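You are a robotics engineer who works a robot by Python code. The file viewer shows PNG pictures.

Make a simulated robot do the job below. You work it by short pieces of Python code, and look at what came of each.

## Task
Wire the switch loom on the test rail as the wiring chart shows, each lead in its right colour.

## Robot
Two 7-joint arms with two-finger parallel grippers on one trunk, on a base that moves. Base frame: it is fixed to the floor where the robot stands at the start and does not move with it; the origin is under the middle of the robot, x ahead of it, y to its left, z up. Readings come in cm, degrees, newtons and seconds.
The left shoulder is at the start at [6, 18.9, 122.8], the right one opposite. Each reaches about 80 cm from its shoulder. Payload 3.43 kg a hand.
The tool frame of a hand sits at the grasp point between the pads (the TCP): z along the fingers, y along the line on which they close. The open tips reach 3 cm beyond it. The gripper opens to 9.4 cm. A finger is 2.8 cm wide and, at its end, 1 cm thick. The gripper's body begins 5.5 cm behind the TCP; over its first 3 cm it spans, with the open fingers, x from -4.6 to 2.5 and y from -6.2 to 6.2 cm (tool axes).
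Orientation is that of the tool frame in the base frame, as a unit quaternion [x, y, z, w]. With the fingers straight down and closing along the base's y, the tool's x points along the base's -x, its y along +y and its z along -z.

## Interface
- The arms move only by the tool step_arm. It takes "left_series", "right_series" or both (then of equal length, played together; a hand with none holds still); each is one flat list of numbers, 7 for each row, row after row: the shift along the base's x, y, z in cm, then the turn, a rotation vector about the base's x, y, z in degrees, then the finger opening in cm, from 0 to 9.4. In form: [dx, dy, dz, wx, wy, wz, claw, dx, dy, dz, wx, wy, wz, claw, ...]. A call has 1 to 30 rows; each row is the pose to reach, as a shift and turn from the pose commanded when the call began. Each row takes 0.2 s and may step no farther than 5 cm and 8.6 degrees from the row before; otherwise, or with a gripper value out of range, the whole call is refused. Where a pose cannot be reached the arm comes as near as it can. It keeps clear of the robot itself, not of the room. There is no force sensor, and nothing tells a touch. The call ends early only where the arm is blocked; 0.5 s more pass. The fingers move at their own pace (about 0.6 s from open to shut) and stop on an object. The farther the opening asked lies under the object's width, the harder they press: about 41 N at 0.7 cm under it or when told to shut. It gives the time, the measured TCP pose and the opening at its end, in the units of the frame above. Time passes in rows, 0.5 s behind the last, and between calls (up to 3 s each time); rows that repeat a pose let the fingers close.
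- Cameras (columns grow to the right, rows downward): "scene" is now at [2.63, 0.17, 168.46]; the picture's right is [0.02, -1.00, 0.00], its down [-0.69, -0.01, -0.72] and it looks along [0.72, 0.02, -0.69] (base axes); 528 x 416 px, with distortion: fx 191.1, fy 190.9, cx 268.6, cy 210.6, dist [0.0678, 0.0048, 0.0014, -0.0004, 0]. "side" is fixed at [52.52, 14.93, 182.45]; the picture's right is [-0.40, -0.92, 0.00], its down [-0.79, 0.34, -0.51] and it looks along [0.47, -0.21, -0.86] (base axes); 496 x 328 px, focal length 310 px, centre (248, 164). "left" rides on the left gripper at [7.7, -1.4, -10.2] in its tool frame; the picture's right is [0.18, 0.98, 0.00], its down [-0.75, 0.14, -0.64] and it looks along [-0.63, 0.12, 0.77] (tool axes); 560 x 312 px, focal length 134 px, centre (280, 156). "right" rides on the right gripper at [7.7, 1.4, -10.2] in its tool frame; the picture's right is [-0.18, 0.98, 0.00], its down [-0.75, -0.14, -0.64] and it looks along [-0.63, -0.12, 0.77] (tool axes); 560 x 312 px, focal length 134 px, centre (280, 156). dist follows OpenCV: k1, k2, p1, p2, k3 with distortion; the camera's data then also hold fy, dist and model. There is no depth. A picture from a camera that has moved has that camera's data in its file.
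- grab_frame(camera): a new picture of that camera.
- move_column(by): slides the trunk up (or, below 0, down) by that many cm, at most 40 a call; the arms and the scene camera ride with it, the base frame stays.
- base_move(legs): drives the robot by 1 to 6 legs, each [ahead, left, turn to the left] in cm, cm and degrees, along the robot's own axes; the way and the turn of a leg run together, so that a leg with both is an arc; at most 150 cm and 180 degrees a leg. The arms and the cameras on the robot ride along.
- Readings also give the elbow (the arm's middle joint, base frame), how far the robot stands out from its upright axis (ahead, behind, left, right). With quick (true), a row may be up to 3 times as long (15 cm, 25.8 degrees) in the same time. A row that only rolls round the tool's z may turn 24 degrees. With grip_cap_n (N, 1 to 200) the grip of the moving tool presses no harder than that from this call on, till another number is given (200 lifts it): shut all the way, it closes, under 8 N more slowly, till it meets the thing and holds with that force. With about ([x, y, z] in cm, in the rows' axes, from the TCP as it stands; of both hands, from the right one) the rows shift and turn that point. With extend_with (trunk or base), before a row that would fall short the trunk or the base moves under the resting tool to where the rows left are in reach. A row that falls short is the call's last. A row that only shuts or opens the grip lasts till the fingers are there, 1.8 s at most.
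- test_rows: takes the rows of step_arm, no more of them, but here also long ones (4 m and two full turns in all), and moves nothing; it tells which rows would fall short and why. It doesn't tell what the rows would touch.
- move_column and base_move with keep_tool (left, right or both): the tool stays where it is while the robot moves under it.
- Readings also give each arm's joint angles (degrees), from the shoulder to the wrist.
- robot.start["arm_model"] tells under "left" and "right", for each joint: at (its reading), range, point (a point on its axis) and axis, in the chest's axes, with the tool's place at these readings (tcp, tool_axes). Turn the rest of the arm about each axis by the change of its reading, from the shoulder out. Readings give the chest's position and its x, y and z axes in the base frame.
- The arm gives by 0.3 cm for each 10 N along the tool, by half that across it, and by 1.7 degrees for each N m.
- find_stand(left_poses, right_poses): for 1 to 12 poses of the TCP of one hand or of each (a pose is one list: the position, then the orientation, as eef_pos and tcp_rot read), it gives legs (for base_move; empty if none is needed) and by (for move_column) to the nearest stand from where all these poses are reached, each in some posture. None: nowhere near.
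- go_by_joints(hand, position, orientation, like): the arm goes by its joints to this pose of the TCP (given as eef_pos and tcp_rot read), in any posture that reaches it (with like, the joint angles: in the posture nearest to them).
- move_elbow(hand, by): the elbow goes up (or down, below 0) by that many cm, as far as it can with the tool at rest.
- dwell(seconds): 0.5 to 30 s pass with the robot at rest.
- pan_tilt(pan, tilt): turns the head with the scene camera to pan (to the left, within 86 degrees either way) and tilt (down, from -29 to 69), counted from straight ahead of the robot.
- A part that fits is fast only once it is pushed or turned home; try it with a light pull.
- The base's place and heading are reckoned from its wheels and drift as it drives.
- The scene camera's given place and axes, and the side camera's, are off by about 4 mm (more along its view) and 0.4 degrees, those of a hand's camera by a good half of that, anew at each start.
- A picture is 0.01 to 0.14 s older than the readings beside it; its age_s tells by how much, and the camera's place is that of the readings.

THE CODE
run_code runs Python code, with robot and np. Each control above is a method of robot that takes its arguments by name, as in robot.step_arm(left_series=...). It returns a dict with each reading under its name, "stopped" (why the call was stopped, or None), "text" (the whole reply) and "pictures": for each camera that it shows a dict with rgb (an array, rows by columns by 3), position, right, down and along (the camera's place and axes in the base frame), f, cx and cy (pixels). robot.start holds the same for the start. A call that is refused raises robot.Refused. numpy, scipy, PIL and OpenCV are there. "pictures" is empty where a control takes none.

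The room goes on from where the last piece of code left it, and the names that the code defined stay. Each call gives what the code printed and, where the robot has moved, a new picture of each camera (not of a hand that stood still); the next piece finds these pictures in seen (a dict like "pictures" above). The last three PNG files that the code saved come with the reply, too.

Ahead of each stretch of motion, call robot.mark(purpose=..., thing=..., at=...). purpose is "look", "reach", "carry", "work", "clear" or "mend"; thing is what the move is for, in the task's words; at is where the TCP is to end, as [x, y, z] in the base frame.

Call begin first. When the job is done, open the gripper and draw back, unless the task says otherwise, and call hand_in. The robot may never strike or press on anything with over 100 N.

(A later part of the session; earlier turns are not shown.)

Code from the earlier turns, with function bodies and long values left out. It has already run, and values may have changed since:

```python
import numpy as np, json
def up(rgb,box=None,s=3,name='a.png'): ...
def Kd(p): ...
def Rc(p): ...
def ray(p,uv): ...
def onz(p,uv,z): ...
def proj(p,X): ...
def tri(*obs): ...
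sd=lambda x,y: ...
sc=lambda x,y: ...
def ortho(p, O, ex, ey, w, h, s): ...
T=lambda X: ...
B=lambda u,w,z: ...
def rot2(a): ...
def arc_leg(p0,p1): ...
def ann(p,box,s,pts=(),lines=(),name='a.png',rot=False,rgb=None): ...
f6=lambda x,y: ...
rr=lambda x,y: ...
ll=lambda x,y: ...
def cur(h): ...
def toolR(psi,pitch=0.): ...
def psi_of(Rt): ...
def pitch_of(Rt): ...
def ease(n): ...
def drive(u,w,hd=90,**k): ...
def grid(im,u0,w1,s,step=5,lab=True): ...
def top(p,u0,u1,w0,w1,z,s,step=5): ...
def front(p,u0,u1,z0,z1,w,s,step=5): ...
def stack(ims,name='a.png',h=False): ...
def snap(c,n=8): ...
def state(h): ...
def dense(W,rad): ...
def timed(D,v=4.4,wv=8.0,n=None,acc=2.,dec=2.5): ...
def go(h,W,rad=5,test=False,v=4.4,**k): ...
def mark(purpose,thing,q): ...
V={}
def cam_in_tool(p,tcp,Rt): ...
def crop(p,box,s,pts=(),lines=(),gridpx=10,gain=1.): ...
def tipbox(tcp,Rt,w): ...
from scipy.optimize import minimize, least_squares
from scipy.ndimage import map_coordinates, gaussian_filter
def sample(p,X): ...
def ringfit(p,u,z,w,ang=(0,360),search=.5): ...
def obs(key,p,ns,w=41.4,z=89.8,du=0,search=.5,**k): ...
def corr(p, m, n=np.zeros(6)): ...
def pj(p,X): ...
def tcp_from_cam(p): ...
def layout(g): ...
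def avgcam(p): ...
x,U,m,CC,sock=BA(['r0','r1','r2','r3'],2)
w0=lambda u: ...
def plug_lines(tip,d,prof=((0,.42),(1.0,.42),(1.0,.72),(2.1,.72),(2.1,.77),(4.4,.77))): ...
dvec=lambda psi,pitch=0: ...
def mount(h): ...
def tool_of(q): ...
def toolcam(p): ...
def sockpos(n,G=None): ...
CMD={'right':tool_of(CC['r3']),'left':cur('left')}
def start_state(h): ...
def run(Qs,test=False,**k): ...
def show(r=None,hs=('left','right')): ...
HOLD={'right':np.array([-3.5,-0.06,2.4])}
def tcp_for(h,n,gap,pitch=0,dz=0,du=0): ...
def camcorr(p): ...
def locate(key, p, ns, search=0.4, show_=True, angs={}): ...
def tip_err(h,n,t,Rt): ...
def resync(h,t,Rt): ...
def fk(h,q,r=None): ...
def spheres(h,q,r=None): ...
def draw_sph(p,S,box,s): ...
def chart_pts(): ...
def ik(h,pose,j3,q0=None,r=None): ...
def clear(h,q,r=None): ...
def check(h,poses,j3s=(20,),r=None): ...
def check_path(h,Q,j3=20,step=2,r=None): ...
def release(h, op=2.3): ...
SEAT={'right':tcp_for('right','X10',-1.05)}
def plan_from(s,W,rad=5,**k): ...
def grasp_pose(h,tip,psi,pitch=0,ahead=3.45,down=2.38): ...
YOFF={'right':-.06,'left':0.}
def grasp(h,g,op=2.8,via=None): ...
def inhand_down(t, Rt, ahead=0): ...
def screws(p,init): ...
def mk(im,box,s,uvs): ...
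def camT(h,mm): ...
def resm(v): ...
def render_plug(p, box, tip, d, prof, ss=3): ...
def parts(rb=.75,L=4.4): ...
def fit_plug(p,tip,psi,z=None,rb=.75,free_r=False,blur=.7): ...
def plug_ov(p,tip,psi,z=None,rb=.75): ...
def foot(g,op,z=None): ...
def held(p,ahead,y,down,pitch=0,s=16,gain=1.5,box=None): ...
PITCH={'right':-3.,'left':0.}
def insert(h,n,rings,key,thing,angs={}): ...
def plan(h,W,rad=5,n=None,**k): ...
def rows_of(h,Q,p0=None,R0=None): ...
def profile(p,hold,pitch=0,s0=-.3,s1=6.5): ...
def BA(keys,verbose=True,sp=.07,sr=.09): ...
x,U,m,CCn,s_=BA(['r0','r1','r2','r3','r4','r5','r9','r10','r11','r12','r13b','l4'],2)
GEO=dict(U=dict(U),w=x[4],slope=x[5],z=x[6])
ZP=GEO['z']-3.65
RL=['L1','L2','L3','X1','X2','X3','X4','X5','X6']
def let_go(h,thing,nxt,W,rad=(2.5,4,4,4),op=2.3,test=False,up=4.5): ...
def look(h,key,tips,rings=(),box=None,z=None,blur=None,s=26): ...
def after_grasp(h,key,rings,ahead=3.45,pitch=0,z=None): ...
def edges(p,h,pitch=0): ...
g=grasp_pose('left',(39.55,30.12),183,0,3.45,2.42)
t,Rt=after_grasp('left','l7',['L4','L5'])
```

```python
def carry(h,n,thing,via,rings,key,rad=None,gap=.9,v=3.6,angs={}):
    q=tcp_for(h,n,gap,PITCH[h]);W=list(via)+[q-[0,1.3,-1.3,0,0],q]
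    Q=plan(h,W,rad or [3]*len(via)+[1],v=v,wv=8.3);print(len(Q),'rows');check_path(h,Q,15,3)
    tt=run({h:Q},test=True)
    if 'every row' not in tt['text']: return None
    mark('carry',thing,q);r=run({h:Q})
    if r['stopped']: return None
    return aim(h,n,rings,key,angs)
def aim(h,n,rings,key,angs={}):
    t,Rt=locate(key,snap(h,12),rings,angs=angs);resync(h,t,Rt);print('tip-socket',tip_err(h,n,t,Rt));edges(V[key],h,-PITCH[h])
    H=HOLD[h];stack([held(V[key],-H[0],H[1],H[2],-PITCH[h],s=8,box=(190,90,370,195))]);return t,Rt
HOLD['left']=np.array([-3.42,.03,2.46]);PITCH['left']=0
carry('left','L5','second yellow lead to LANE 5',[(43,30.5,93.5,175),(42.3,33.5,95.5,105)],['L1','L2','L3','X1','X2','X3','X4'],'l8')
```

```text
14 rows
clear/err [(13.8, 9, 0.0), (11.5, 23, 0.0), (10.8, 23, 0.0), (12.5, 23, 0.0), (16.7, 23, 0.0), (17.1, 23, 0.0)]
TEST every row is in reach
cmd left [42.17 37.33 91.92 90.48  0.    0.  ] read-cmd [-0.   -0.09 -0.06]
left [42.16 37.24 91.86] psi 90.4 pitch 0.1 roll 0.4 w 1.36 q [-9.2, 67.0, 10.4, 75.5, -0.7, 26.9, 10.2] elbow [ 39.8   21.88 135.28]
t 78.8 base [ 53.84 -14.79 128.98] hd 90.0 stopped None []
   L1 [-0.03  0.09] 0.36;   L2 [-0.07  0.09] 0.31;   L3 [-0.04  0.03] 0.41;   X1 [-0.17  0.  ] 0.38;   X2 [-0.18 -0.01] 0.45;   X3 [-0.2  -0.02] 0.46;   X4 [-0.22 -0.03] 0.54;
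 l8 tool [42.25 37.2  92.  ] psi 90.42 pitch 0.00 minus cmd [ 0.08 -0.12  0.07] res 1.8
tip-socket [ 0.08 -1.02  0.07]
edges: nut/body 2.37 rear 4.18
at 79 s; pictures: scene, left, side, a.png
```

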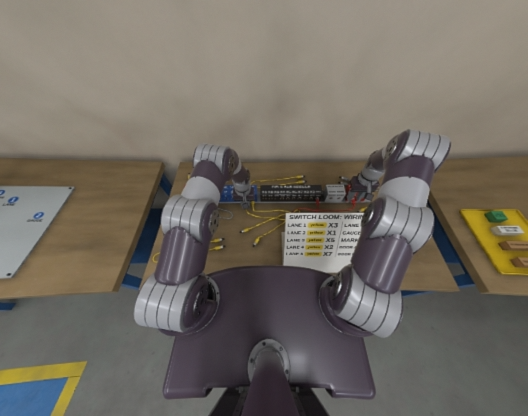

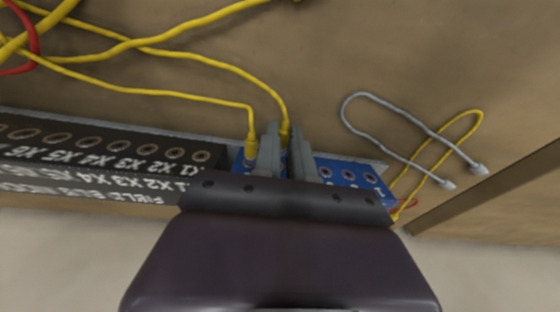

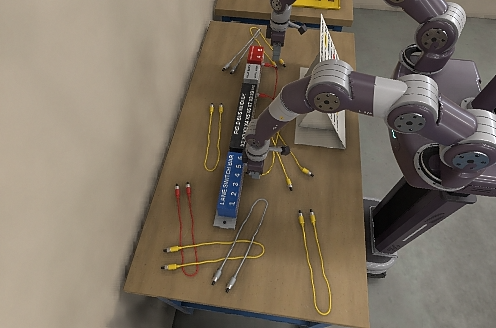

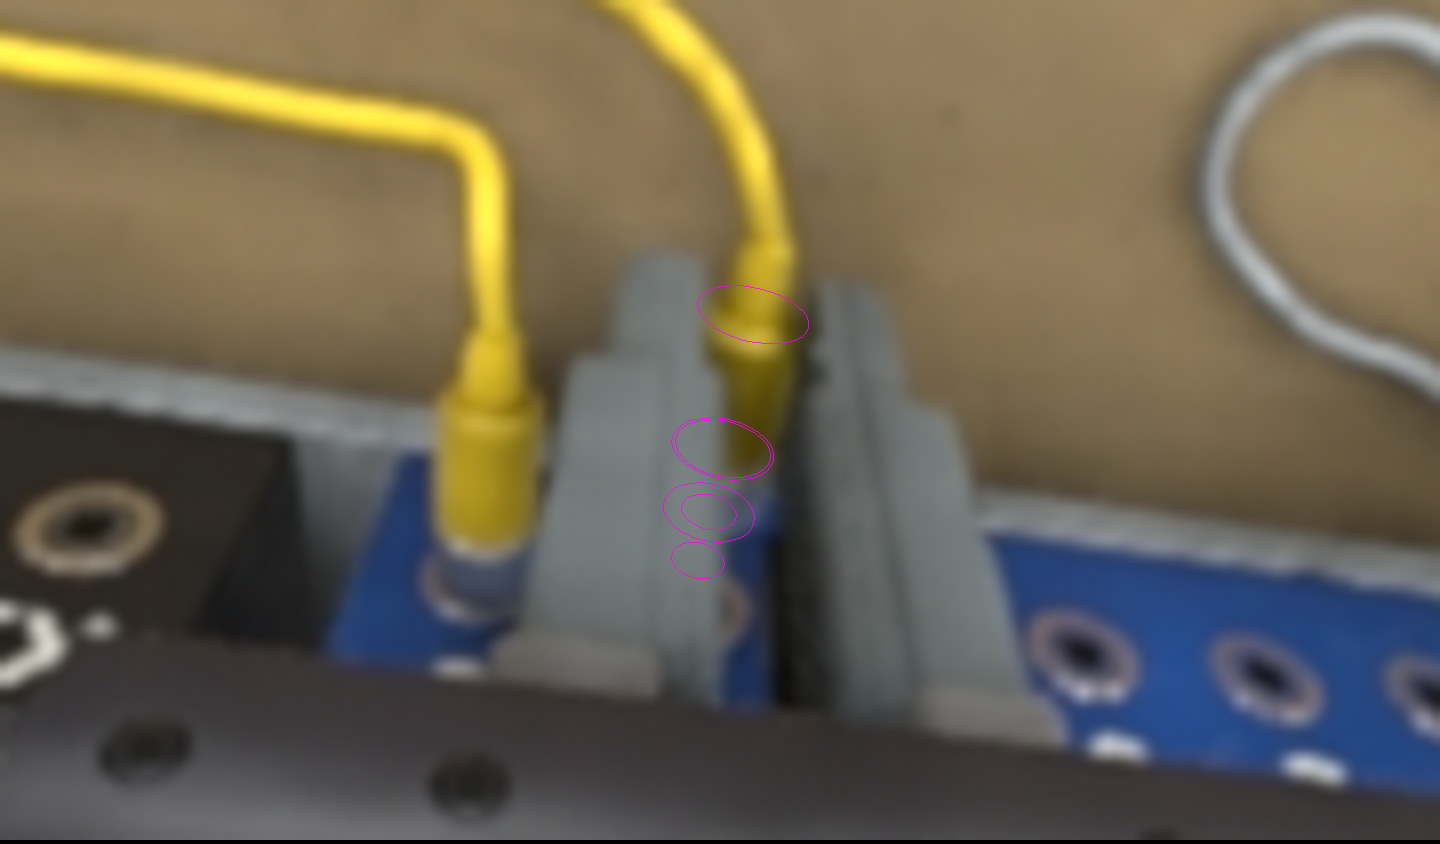

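```python
insert('left','L5',['L1','L2','L3','X1','X2','X3','X4'],'l9','yellow plug into LANE 5')
sd5=snap('side');stack([top(sd5,0,65,0,45,ZP,20)])
```

```text
cmd left [42.15 39.08 91.92 90.48  0.    0.  ] read-cmd [-0.06 -0.37  0.24]
left [42.09 38.71 92.16] psi 90.4 pitch 0.0 roll 0.3 w 1.35 q [-8.7, 70.1, 8.4, 70.6, -0.5, 31.0, 9.7] elbow [ 39.47  22.1  134.31]
t 80.1 base [ 53.84 -14.8  128.93] hd 90.0 stopped None []

 l9a tool [42.18 38.7  92.09] psi 90.48 pitch -0.04 minus cmd [ 0.03 -0.37  0.16] res 0.7
tip-socket [0.01 0.47 0.16]
cmd left [42.15 39.03 91.92 90.48  0.    0.  ] read-cmd [-0.03  0.13  0.15]
left [42.13 39.15 92.07] psi 90.5 pitch 0.2 roll 0.3 w 1.35 q [-8.7, 70.4, 8.2, 70.1, -0.6, 31.1, 9.7] elbow [ 39.72  22.17 133.99]
t 81.4 base [ 53.84 -14.78 128.9 ] hd 90.0 stopped None []

 l9b tool [42.17 39.21 92.08] psi 90.48 pitch 0.19 minus cmd [0.02 0.19 0.15] res 0.6
tip-socket after pull [0.   1.   0.16]
at 81 s; pictures: scene, left, side, a.png
```

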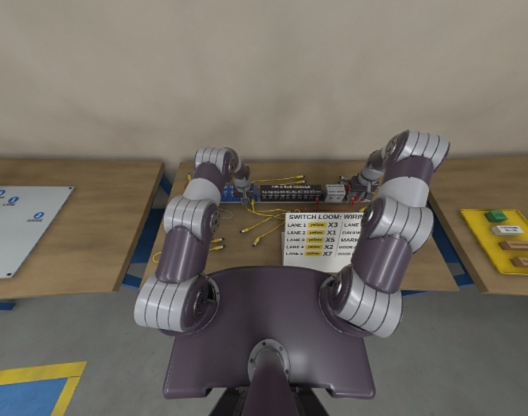

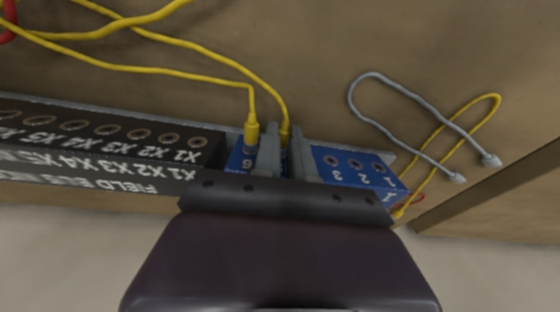

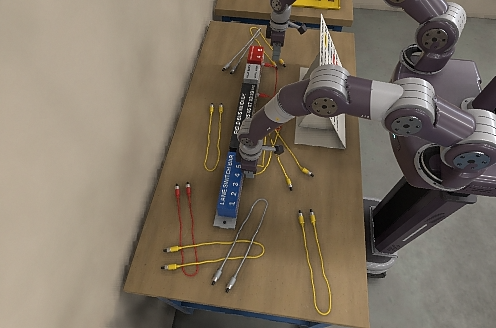

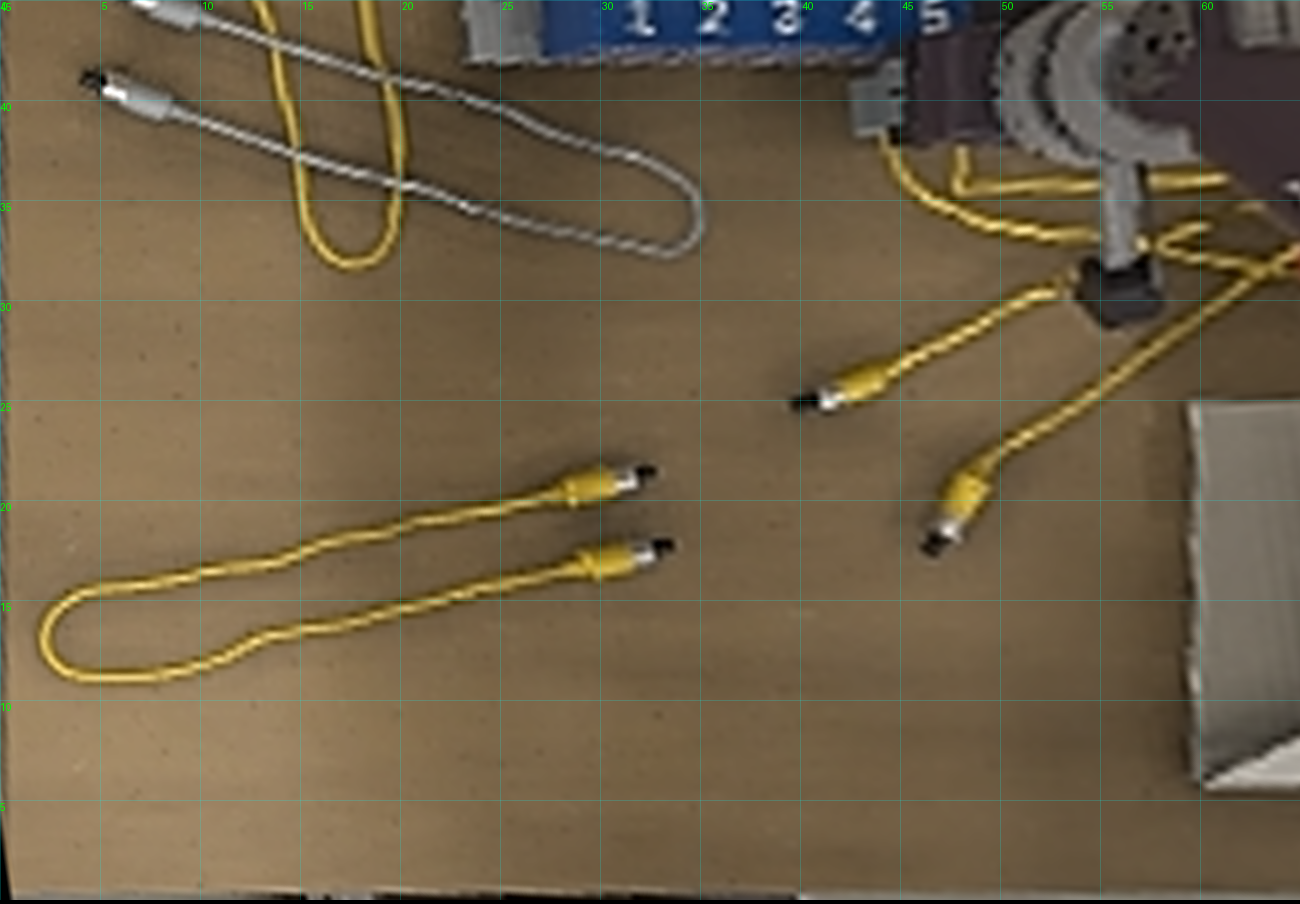

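```python
def seat_now(h,key):
    t,Rt=tool_of(CC[key]);s=start_state(h);SEAT[h]=np.r_[T(t),s[3],s[4]]
seat_now('left','l9b')
Q0=release('left');s=Q0[-1]
Wl=[(s[0],s[1]-.3,s[2]+5),(33,28,99,45,0,3),(28.4,20.4,95,12,0,3)]
Wr=[(72,36,102,125),(53,31,102,200),(49.2,22.0,95,238,0,3)]
Qr=plan('right',Wr,[6,6],wv=8.3);Ql=plan_from(s,Wl,[2.5,5]);print(len(Qr),len(Ql))
Ql=np.vstack([Ql]+[Ql[-1:]]*(len(Qr)-len(Ql)))
check_path('right',Qr,20,2);run({'left':Ql,'right':Qr},test=True)
```

```text
21 13
clear/err [(4.3, 23, 0.0), (4.3, 23, 0.0), (4.7, 23, 0.0), (5.2, 23, 0.0), (5.8, 23, 0.0), (5.8, 21, 0.0), (4.9, 21, 0.0), (4.5, 21, 0.0), (4.5, 21, 0.0), (4.7, 21, 0.0), (4.9, 21, 0.0), (4.9, 21, 0.0)]
TEST every row is in reach
at 81 s; pictures: scene, side
```

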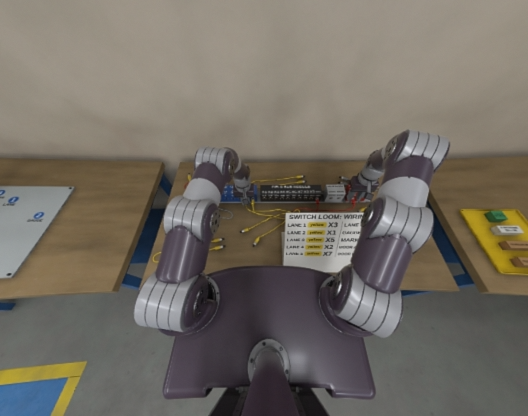

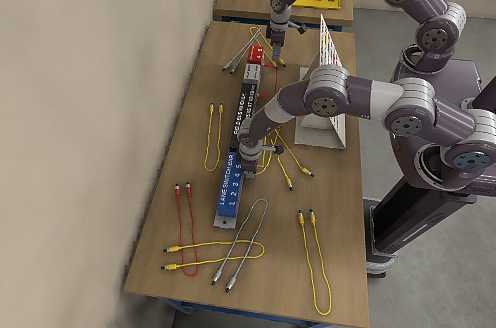

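```python
mark('clear','yellow plug in LANE 5',Q0[-1]+[0,0,5,0,0,0]);run({'left':Q0})
Ql=plan_from(s,Wl,[2.5,5],n=len(Qr))
mark('reach','first yellow lead, second plug',(48.3,20.6,88.2));run({'left':Ql,'right':Qr})
f=look('right','r14',[((46.5,17.6),240)],box=(34,66,10,40))
sd5=snap('side');stack([top(sd5,38,100,15,45,ZP,24)],'b.png')
```

```text
cmd left [42.17 39.21 92.08 90.48  0.    2.3 ] read-cmd [-0.04 -0.03  0.  ]
left [42.13 39.18 92.08] psi 90.4 pitch -0.1 roll -0.1 w 2.35 q [-8.5, 70.3, 8.2, 70.1, 0.2, 31.2, 8.9] elbow [ 39.77  22.09 133.8 ]
t 82.5 base [ 53.84 -14.79 128.9 ] hd 90.0 stopped None []
cmd left [28.4 20.4 95.  12.   0.   3. ] read-cmd [-0.03  0.11 -0.08]
cmd right [ 49.2  22.   95.  238.    0.    3. ] read-cmd [-0.02 -0.1  -0.04]
left [28.37 20.51 94.92] psi 12.0 pitch 0.4 roll -0.3 w 2.92 q [12.5, 48.3, 25.6, 109.8, -4.2, -3.6, -86.3] elbow [ 28.69  18.82 142.94]
right [49.18 21.9  94.96] psi -122.2 pitch 0.2 roll 0.1 w 2.98 q [-37.4, 52.8, 23.7, 90.5, 0.5, 13.0, -111.0] elbow [ 55.21  13.97 141.19]
t 87.9 base [ 53.84 -14.79 131.16] hd 90.0 stopped None []
tool [49.17 21.84 95.  ] minus cmd [-0.03 -0.16 -0.  ]
plug tip [46.39 17.7 ] psi 236.7 [] cost 0.137
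at 88 s; pictures: scene, right, left, side, a.png, b.png
```

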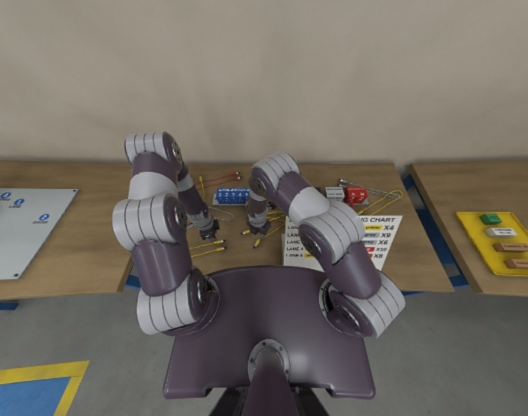

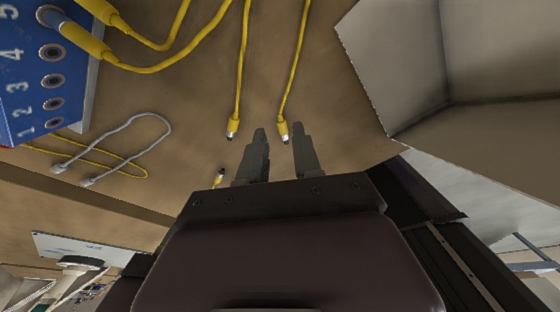

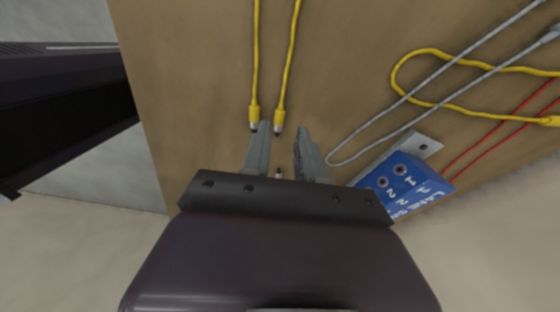

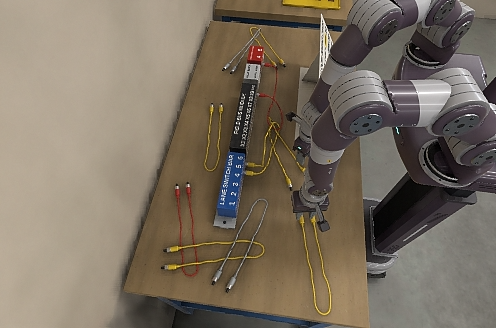

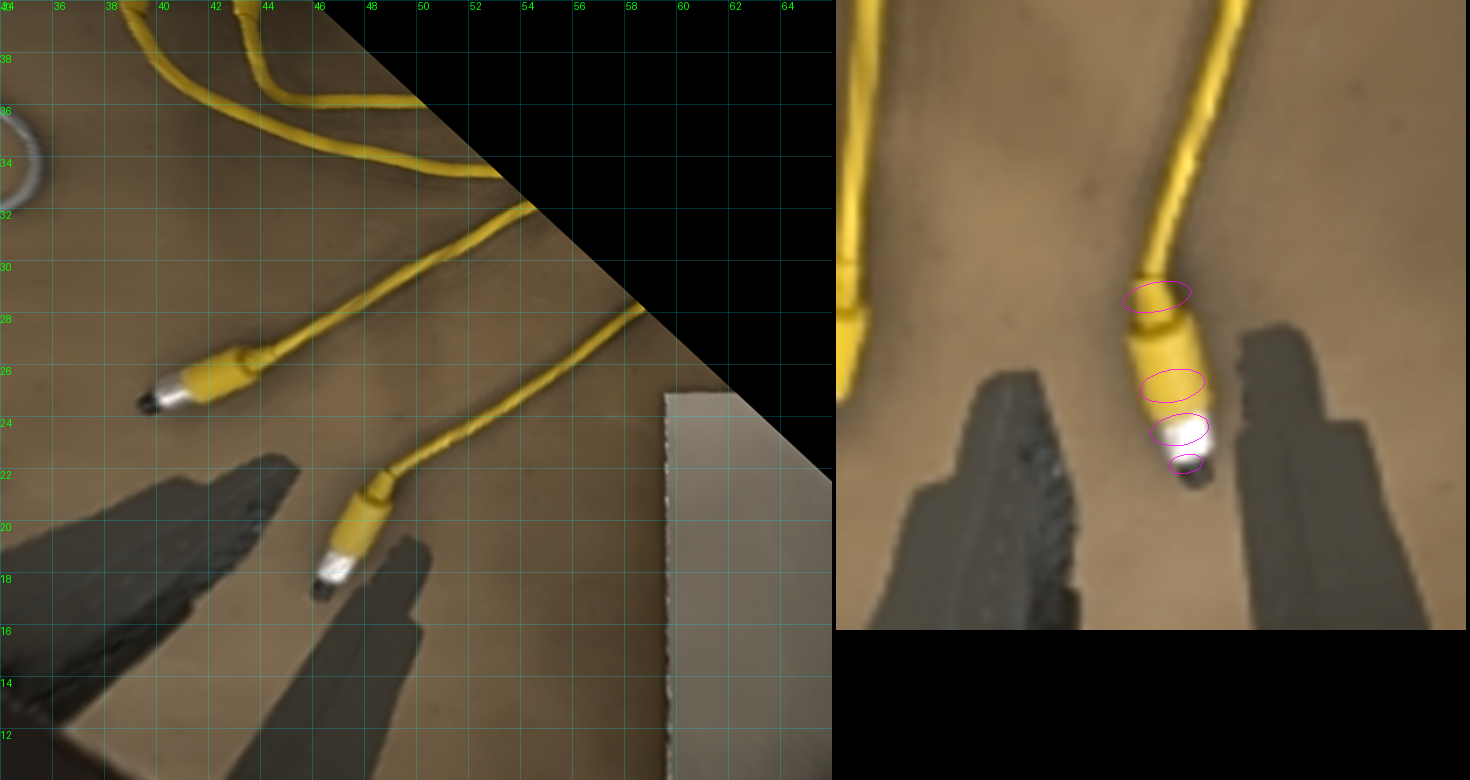

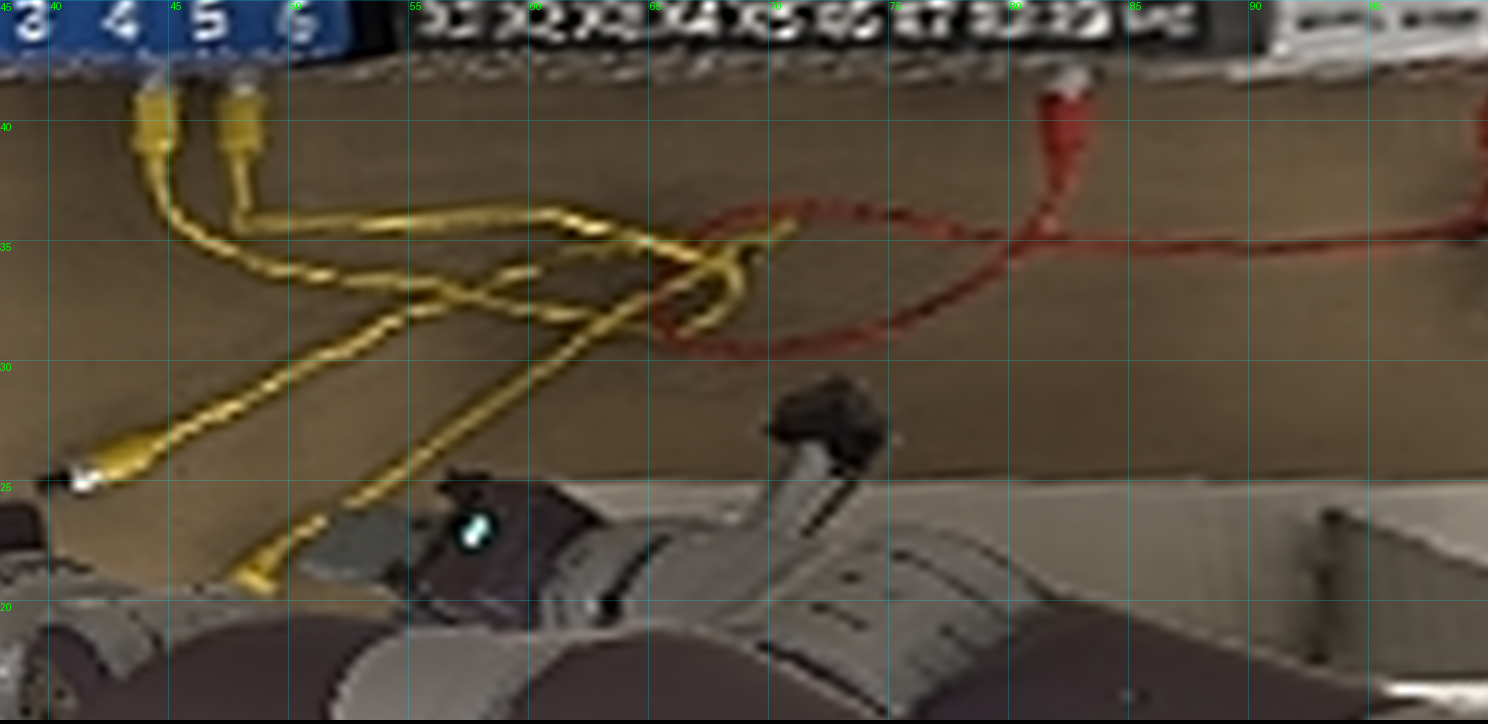

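```python
def fit_plug(p,tip,psi,z=None,rb=.75,blur=.7,span=.9):
    z=z or ZP;d=dvec(psi);X=B(tip[0],tip[1],z)
    uv=proj(p,np.array([X+d*(.6+span),X-d*(5.6+span)]));sc_=p['f']/((X-p['position'])@p['along']);m_=int(1.8*sc_+2)
    box=(max(0,int(uv[:,0].min())-m_),max(0,int(uv[:,1].min())-m_),min(560,int(uv[:,0].max())+m_),min(312,int(uv[:,1].max())+m_))
    I=np.asarray(p['rgb']).astype(float)[box[1]:box[3],box[0]:box[2]]+6;S=I.sum(-1)
    F=np.stack([(I[...,0]-I[...,2])/S*3,(I[...,0]-I[...,1])/S*3,np.log(S)*.3],-1);H,W=S.shape
    def mk_cost(X,d,m1,m2):
        wt=(render_plug(p,box,X+d*m1,d,[(0,5.2+2*m1,rb+m2)],1)>0)
        def cost(v):
            lab=render_plug(p,box,B(v[0],v[1],z),dvec(v[2]*20),parts(rb)+[(5.5,7,.24)]);lab[lab>3]=3
            M=np.stack([gaussian_filter((lab==k).reshape(H,3,W,3).mean((1,3)),blur) for k in range(4)],-1)[wt]
            c=np.linalg.lstsq(M,F[wt],rcond=None)[0];return np.sqrt(((M@c-F[wt])**2).sum(-1)+.01).mean()
        return cost
    cost=mk_cost(X,d,span,.9);a=np.radians(psi);al=np.array([np.cos(a),np.sin(a)]);la=np.array([-al[1],al[0]])
    c0=[np.r_[np.array(tip[:2])+al*i+la*j,psi/20] for i in np.arange(-span,span+.01,.3) for j in np.arange(-.6,.61,.3)]
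    v=min(c0,key=cost)
    for it in range(2):
        cost=mk_cost(B(v[0],v[1],z),dvec(v[2]*20),.35,.45)
        o=minimize(cost,v,method='Nelder-Mead',options=dict(xatol=.006,fatol=1e-5,initial_simplex=np.vstack([v,v+.15*np.eye(3)])));v=o.x
    print('plug tip',v[:2],'psi %.1f'%(v[2]*20),'cost %.3f'%o.fun);return v[:2],v[2]*20
f=look('right','r14',[((46.3,17.3),239)],['L1','L2','L3','L4'],box=(34,66,10,40))
```

```text
r14 tool [49.24 21.89 94.94] psi -122.19 pitch 0.14 minus cmd [ 0.07  0.05 -0.05] res 0.4
plug tip [46.37 17.32] psi 238.7 cost 0.152
at 88 s; pictures: a.png
```

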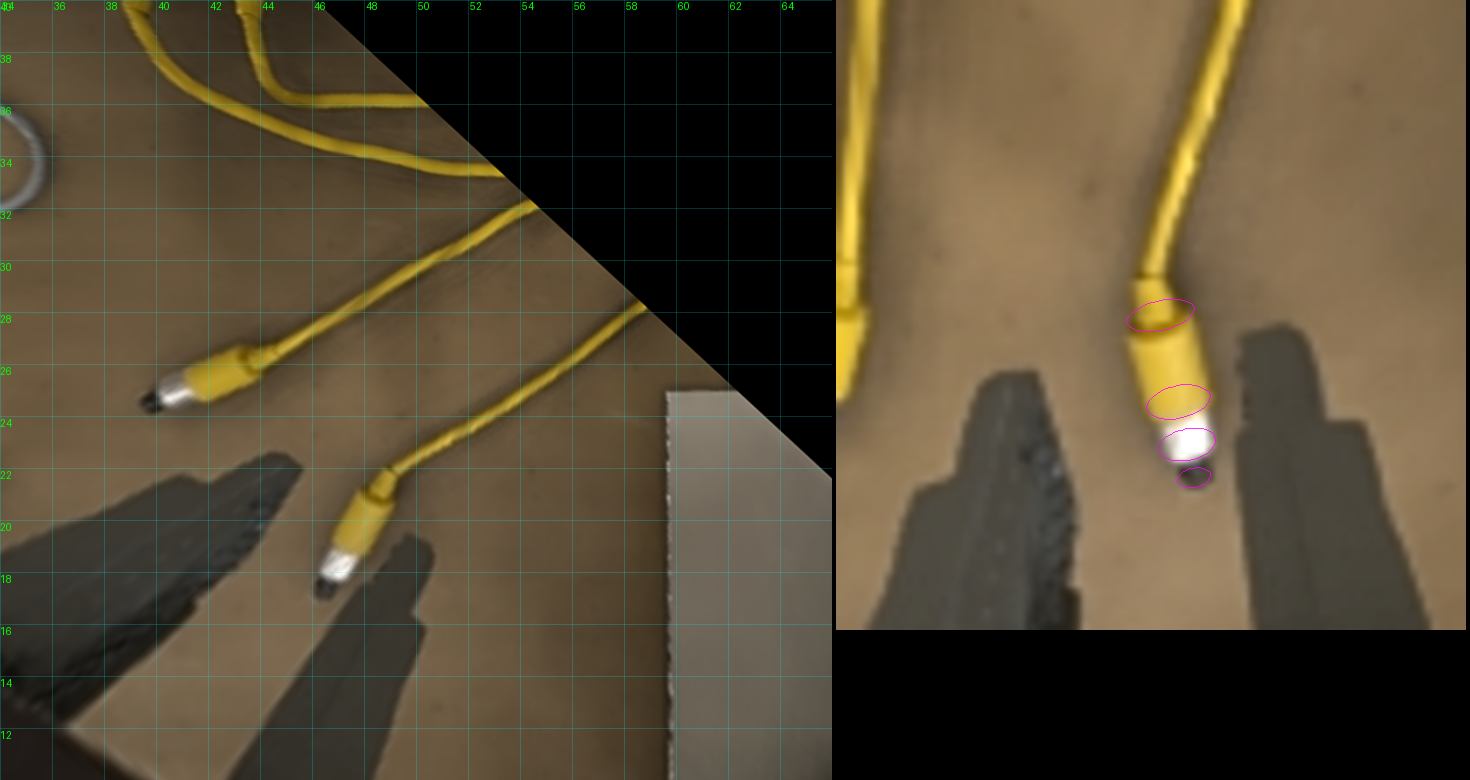

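```python
g=grasp_pose('right',*f[0],0,3.45,2.38);print(g)
mark('reach','first yellow lead, second plug',g)
grasp('right',g,2.8)
t,Rt=after_grasp('right','r15',['L1','L2','L3','L4'])
stack([held(V['r15'],3.45,-.06,HOLD['right'][2],0,s=16,gain=1.5)],h=True)
```

```text
[ 48.22  20.23  88.19 238.66   0.  ]
7 rows
cmd right [ 48.22  20.23  88.19 238.66   0.     0.  ] read-cmd [ 0.06 -0.04  0.14]
right [48.28 20.2  88.33] psi -121.2 pitch 0.2 roll 0.3 w 1.36 q [-40.0, 63.8, 24.8, 82.6, 0.6, 9.0, -109.3] elbow [ 53.19  14.38 135.23]
t 89.9 base [ 53.84 -14.79 131.16] hd 90.0 stopped None []
   L1 [4.52 5.17] 0.69;   L2 [ 0.22 -0.03] 0.99;   L3 [0.03 0.57] 0.98;   L4 [-0.45 -0.41] 0.98;Traceback (most recent call last):
  File "code60", line 5, in <module>
    t,Rt=after_grasp('right','r15',['L1','L2','L3','L4'])
         ~~~~~~~~~~~^^^^^^^^^^^^^^^^^^^^^^^^^^^^^^^^^^^^^
  File "code54", line 4, in after_grasp
    if rings: t,Rt=locate(key,p,rings,show_=True)
                   ~~~~~~^^^^^^^^^^^^^^^^^^^^^^^^
  File "code26", line 39, in locate
    o=least_squares(res,np.zeros(6),loss='soft_l1');q=corr(q0,o.x)
  File "code26", line 37, in res
    q=corr(q0,y);sc_=q['f']/((X-q['position'])@q['along'])
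                              ~^~~~~~~~~~~~~~
ValueError: operands could not be broadcast together with shapes (0,) (3,)
at 90 s; pictures: scene, right, side
```

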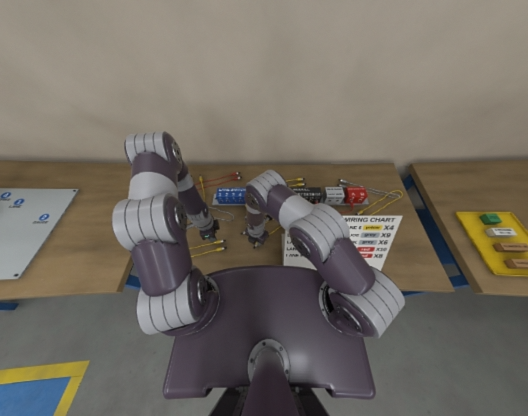

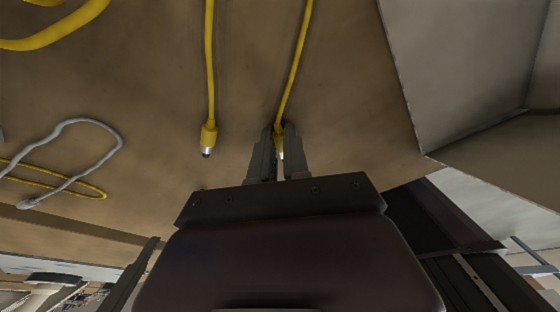

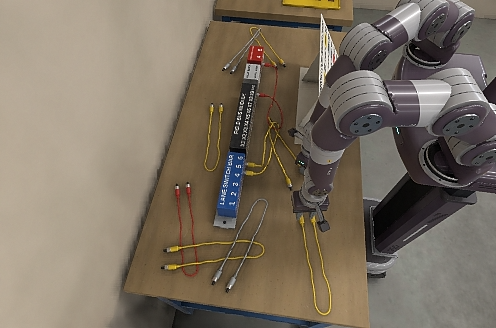

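```python
def visible(p,n):
    q=camcorr(p);X=sockpos(n);c=(X-q['position'])@Rc(q).T
    if c[2]<3: return False
    u,v=proj(q,X);return 8<u<552 and 8<v<304
def after_grasp(h,key,rings=(),ahead=3.45,pitch=0):
    p=snap(h,12);V[key]=p;rings=[n for n in rings if visible(p,n)];t=None
    if len(rings)>=2:
        try: t,Rt=locate(key,p,rings,show_=True)
        except Exception as e: print('no rings',e)
    if t is None:
        CC[key]=camcorr(p);t,Rt=tool_of(CC[key]);print('tool',T(t),'minus cmd',T(t)-T(CMD[h][0]));t=.5*t+.5*CMD[h][0]
    dn=inhand_down(t,Rt,ahead);HOLD[h]=np.array([-ahead,YOFF[h],dn]);print('down',dn);PITCH[h]=CMDP(h)
    edges(p,h,-PITCH[h]);return t,Rt
CMDP=lambda h:round(pitch_of(CMD[h][1]),2)
t,Rt=after_grasp('right','r15')
i0=held(V['r15'],3.45,-.06,HOLD['right'][2],0,s=16,gain=1.5);i0.save('b.png')
carry('right','X4','first yellow lead to X4',[(48.6,21,94,232),(53.5,31.5,99,160),(59.5,35.5,97,100)],['X1','X2','X6','X7','X8','X9','GAUGE','MARK'],'r16',rad=[3,5,3,1])
```

```text
tool [48.27 20.19 88.34] minus cmd [ 0.05 -0.05  0.15]
down 2.462584598725667
edges: nut/body 2.11 rear 4.60
21 rows
clear/err [(6.2, 9, 0.0), (5.3, 21, 0.0), (5.0, 24, 0.0), (4.1, 23, 0.0), (3.5, 23, 0.0), (3.7, 23, 0.0), (6.5, 23, 0.0), (9.0, 23, 0.0)]
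TEST every row is in reach
cmd right [60.47 37.45 91.93 90.48  0.    0.  ] read-cmd [0.27 0.09 0.08]
right [60.74 37.54 92.01] psi 90.2 pitch 0.3 roll -0.0 w 1.37 q [-14.6, 70.5, 14.6, 65.2, -0.2, 29.4, 14.4] elbow [ 64.62  21.48 134.67]
t 94.8 base [ 53.84 -14.79 131.18] hd 90.0 stopped None []
   X1 [0.12 0.  ] 0.31;   X2 [ 0.11 -0.  ] 0.32;   X6 [ 0.12 -0.02] 0.55;   X7 [ 0.1  -0.01] 0.40;   X8 [ 0.11 -0.03] 0.44;   X9 [ 0.13 -0.02] 0.46;   GAUGE [ 0.17 -0.04] 0.35;   MARK [ 0.21 -0.03] 0.36;
 r16 tool [60.53 37.5  91.98] psi 90.36 pitch 0.18 minus cmd [0.06 0.05 0.05] res 0.8
tip-socket [ 0.08 -0.84  0.06]
edges: nut/body 2.19 rear 4.10
at 95 s; pictures: scene, right, side, b.png, a.png
```

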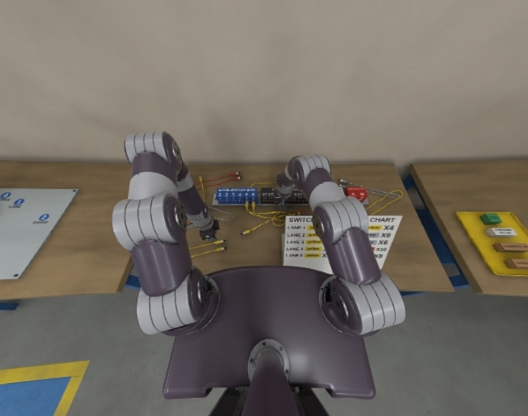

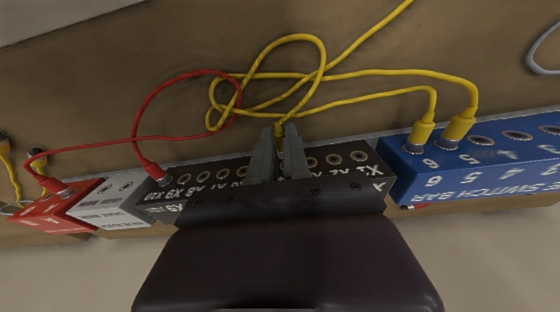

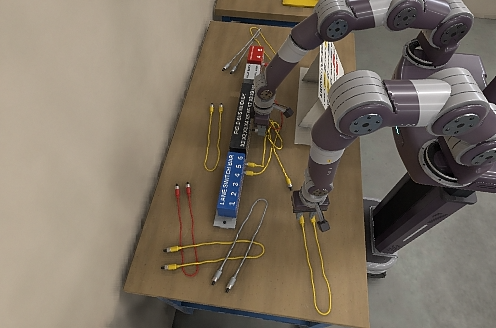

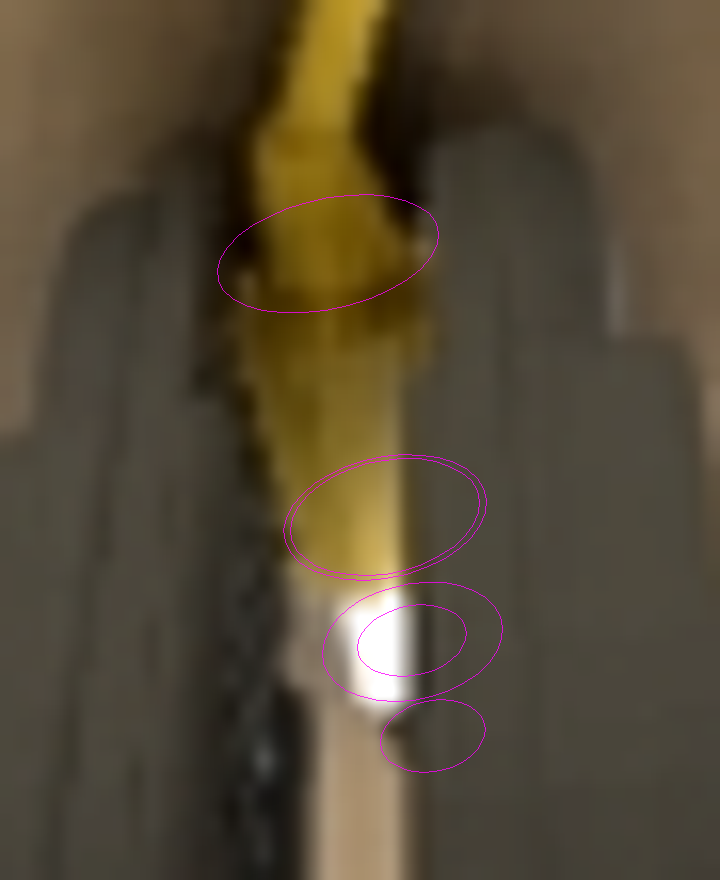

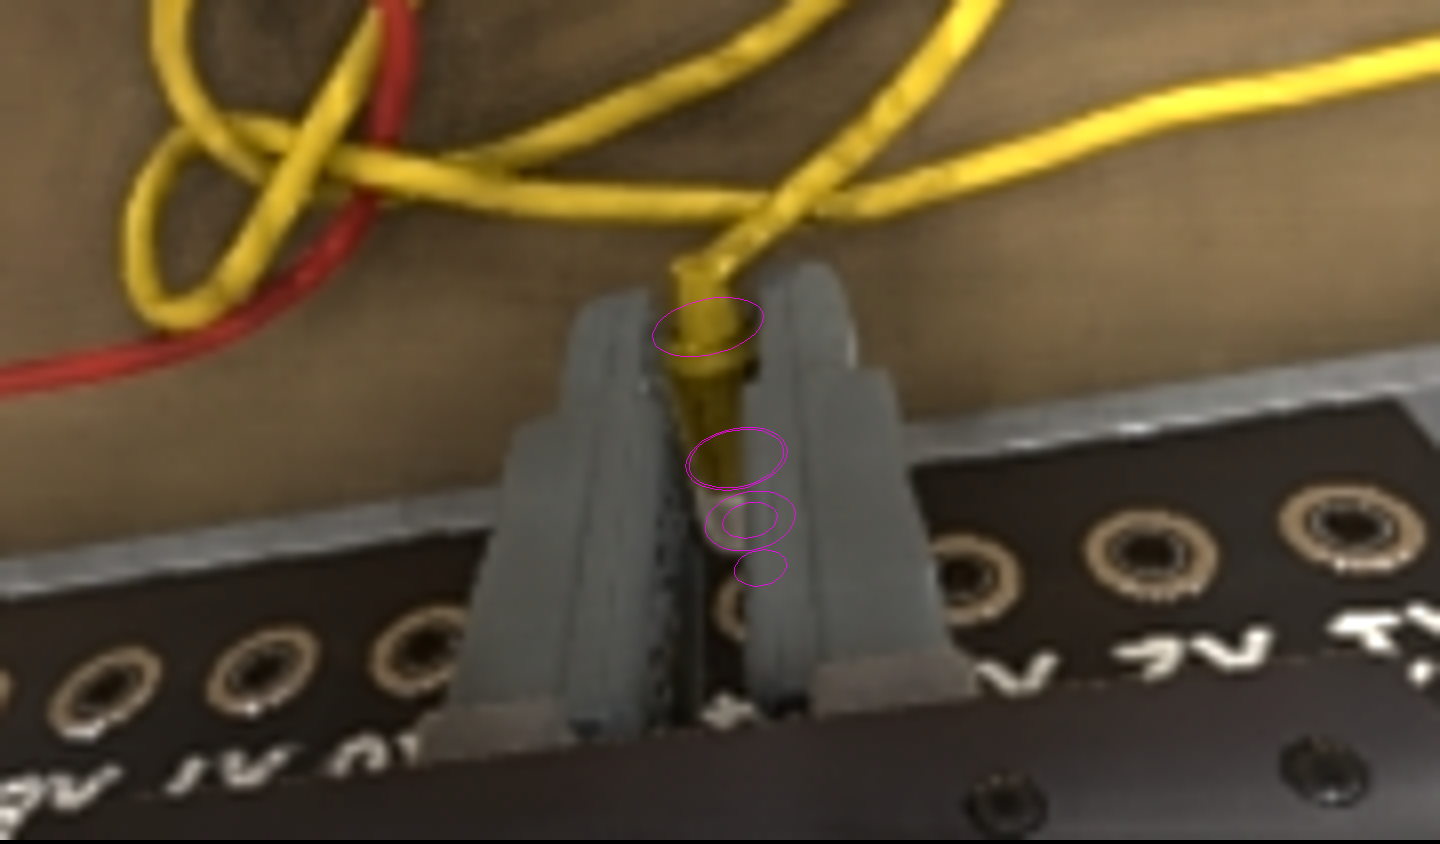

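```python
stack([crop(V['r16'],(190,0,490,150),5,gridpx=0,gain=1.3),crop(V['r16'],(195,55,265,140),8,gridpx=0,gain=1.3)])
```

```text
at 95 s; pictures: a.png
```

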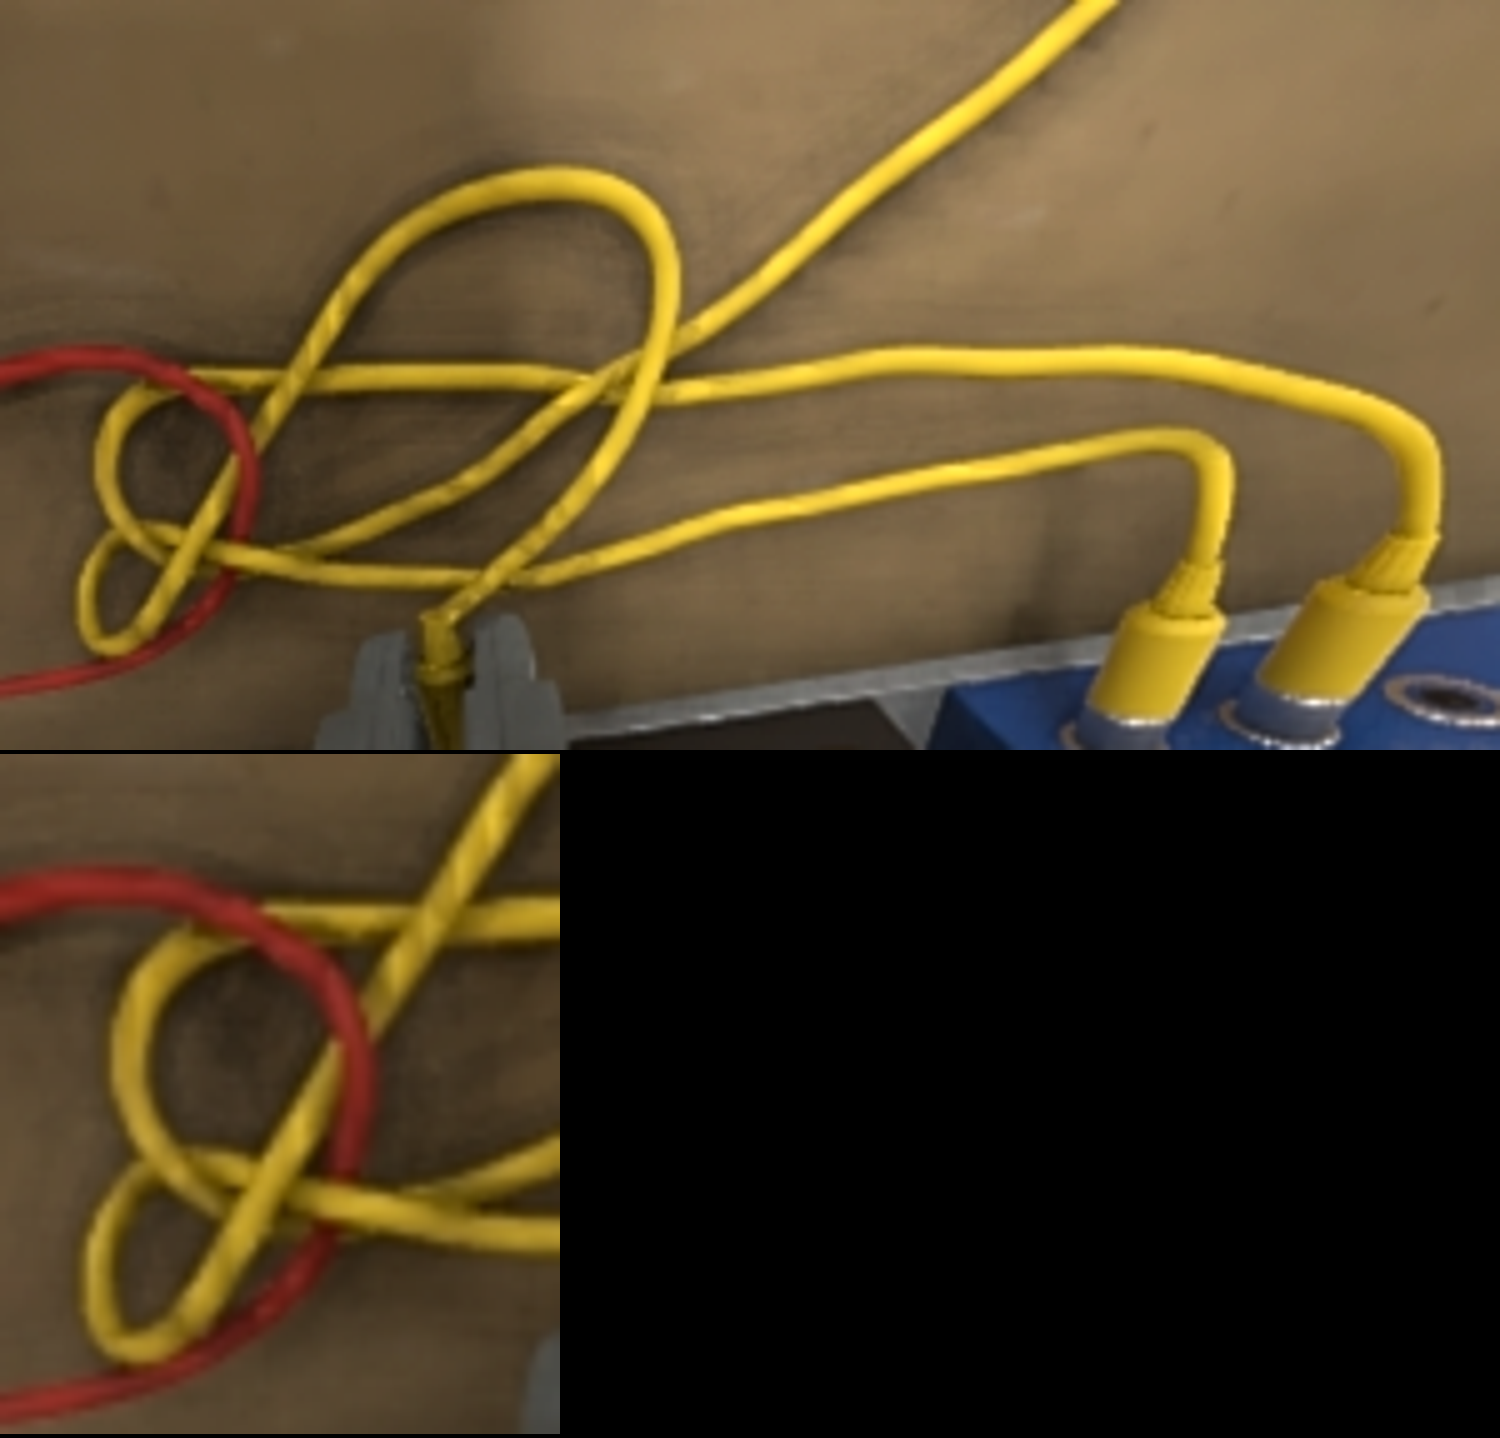

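```python
HOLD['right'][0]=-3.55
insert('right','X4',['X1','X2','X6','X7','X8','X9','GAUGE','MARK'],'r17','yellow plug into X4')
```

```text
cmd right [60.46 39.1  91.93 90.48 -0.    0.  ] read-cmd [ 0.1  -0.46  0.01]
right [60.56 38.63 91.94] psi 90.2 pitch -0.1 roll -0.2 w 1.36 q [-14.3, 73.5, 12.4, 61.0, -0.2, 33.1, 14.1] elbow [ 64.69  21.79 133.29]
t 96.1 base [ 53.84 -14.8  131.12] hd 90.0 stopped None []

 r17a tool [60.46 38.68 92.02] psi 90.19 pitch -0.15 minus cmd [ 0.   -0.42  0.1 ] res 0.5
tip-socket [0.02 0.43 0.09]
cmd right [60.46 39.05 91.93 90.48 -0.    0.  ] read-cmd [0.12 0.09 0.03]
right [60.57 39.14 91.96] psi 90.1 pitch 0.4 roll -0.1 w 1.36 q [-14.3, 73.5, 12.4, 60.8, -0.3, 32.8, 14.3] elbow [ 65.08  21.43 133.34]
t 97.7 base [ 53.84 -14.77 131.19] hd 90.0 stopped None []

 r17b tool [60.45 39.21 92.  ] psi 90.16 pitch 0.31 minus cmd [-0.    0.16  0.08] res 0.7
tip-socket after pull [0.02 0.98 0.09]
at 98 s; pictures: scene, right, side
```

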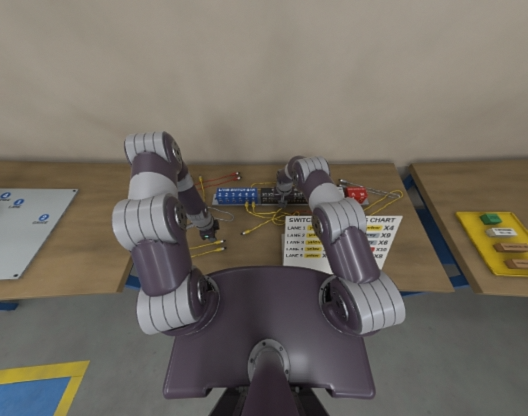

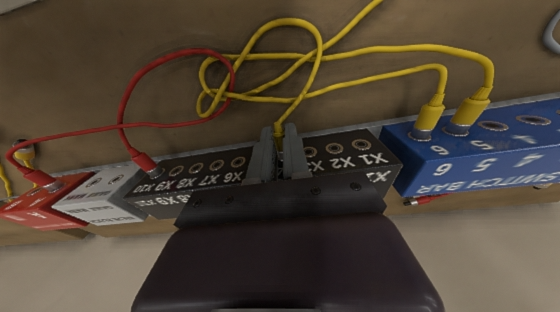

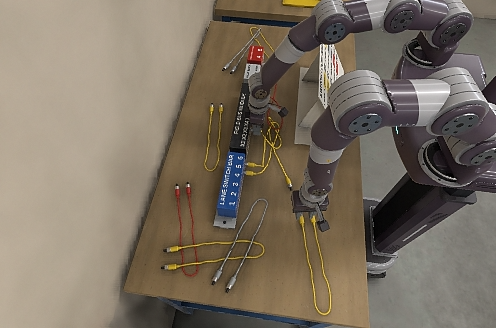

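```python
seat_now('right','r17b')
let_go('right','yellow plug in X4','second yellow lead, second plug',[(52,32,99,160,0,3),(44.2,26.3,95,202,0,3)])
f=look('right','r18',[((39.8,24.5),202)],['L1','L2','L3','L4'],box=(30,62,12,42))
```

```text
clear/err [(9.9, 23, 0.0), (6.1, 23, 0.0), (4.7, 23, 0.0), (4.6, 23, 0.0), (5.9, 23, 0.0), (8.8, 23, 0.0), (9.1, 23, 0.0)]
17 rows
cmd right [60.45 39.21 92.   90.48  0.    2.3 ] read-cmd [-0.02 -0.11  0.02]
right [60.43 39.1  92.02] psi 90.7 pitch -0.1 roll -0.1 w 2.33 q [-14.3, 73.8, 12.1, 60.4, -0.2, 33.8, 13.6] elbow [ 64.82  21.4  133.52]
t 98.4 base [ 53.84 -14.8  131.13] hd 90.0 stopped None []
cmd right [ 44.2  26.3  95.  202.    0.    3. ] read-cmd [ 0.01 -0.18  0.05]
right [44.21 26.12 95.05] psi -158.1 pitch 0.2 roll 0.0 w 3.01 q [-39.1, 60.1, 19.7, 74.5, 0.5, 25.7, -73.3] elbow [ 53.5   14.59 138.17]
t 102.3 base [ 53.84 -14.79 131.13] hd 90.0 stopped None []

 r18 tool [44.16 26.2  95.  ] psi -158.13 pitch 0.15 minus cmd [-0.04 -0.1   0.  ] res 0.9
plug tip [39.84 24.43] psi 204.2 cost 0.144
at 102 s; pictures: scene, right, side, a.png
```

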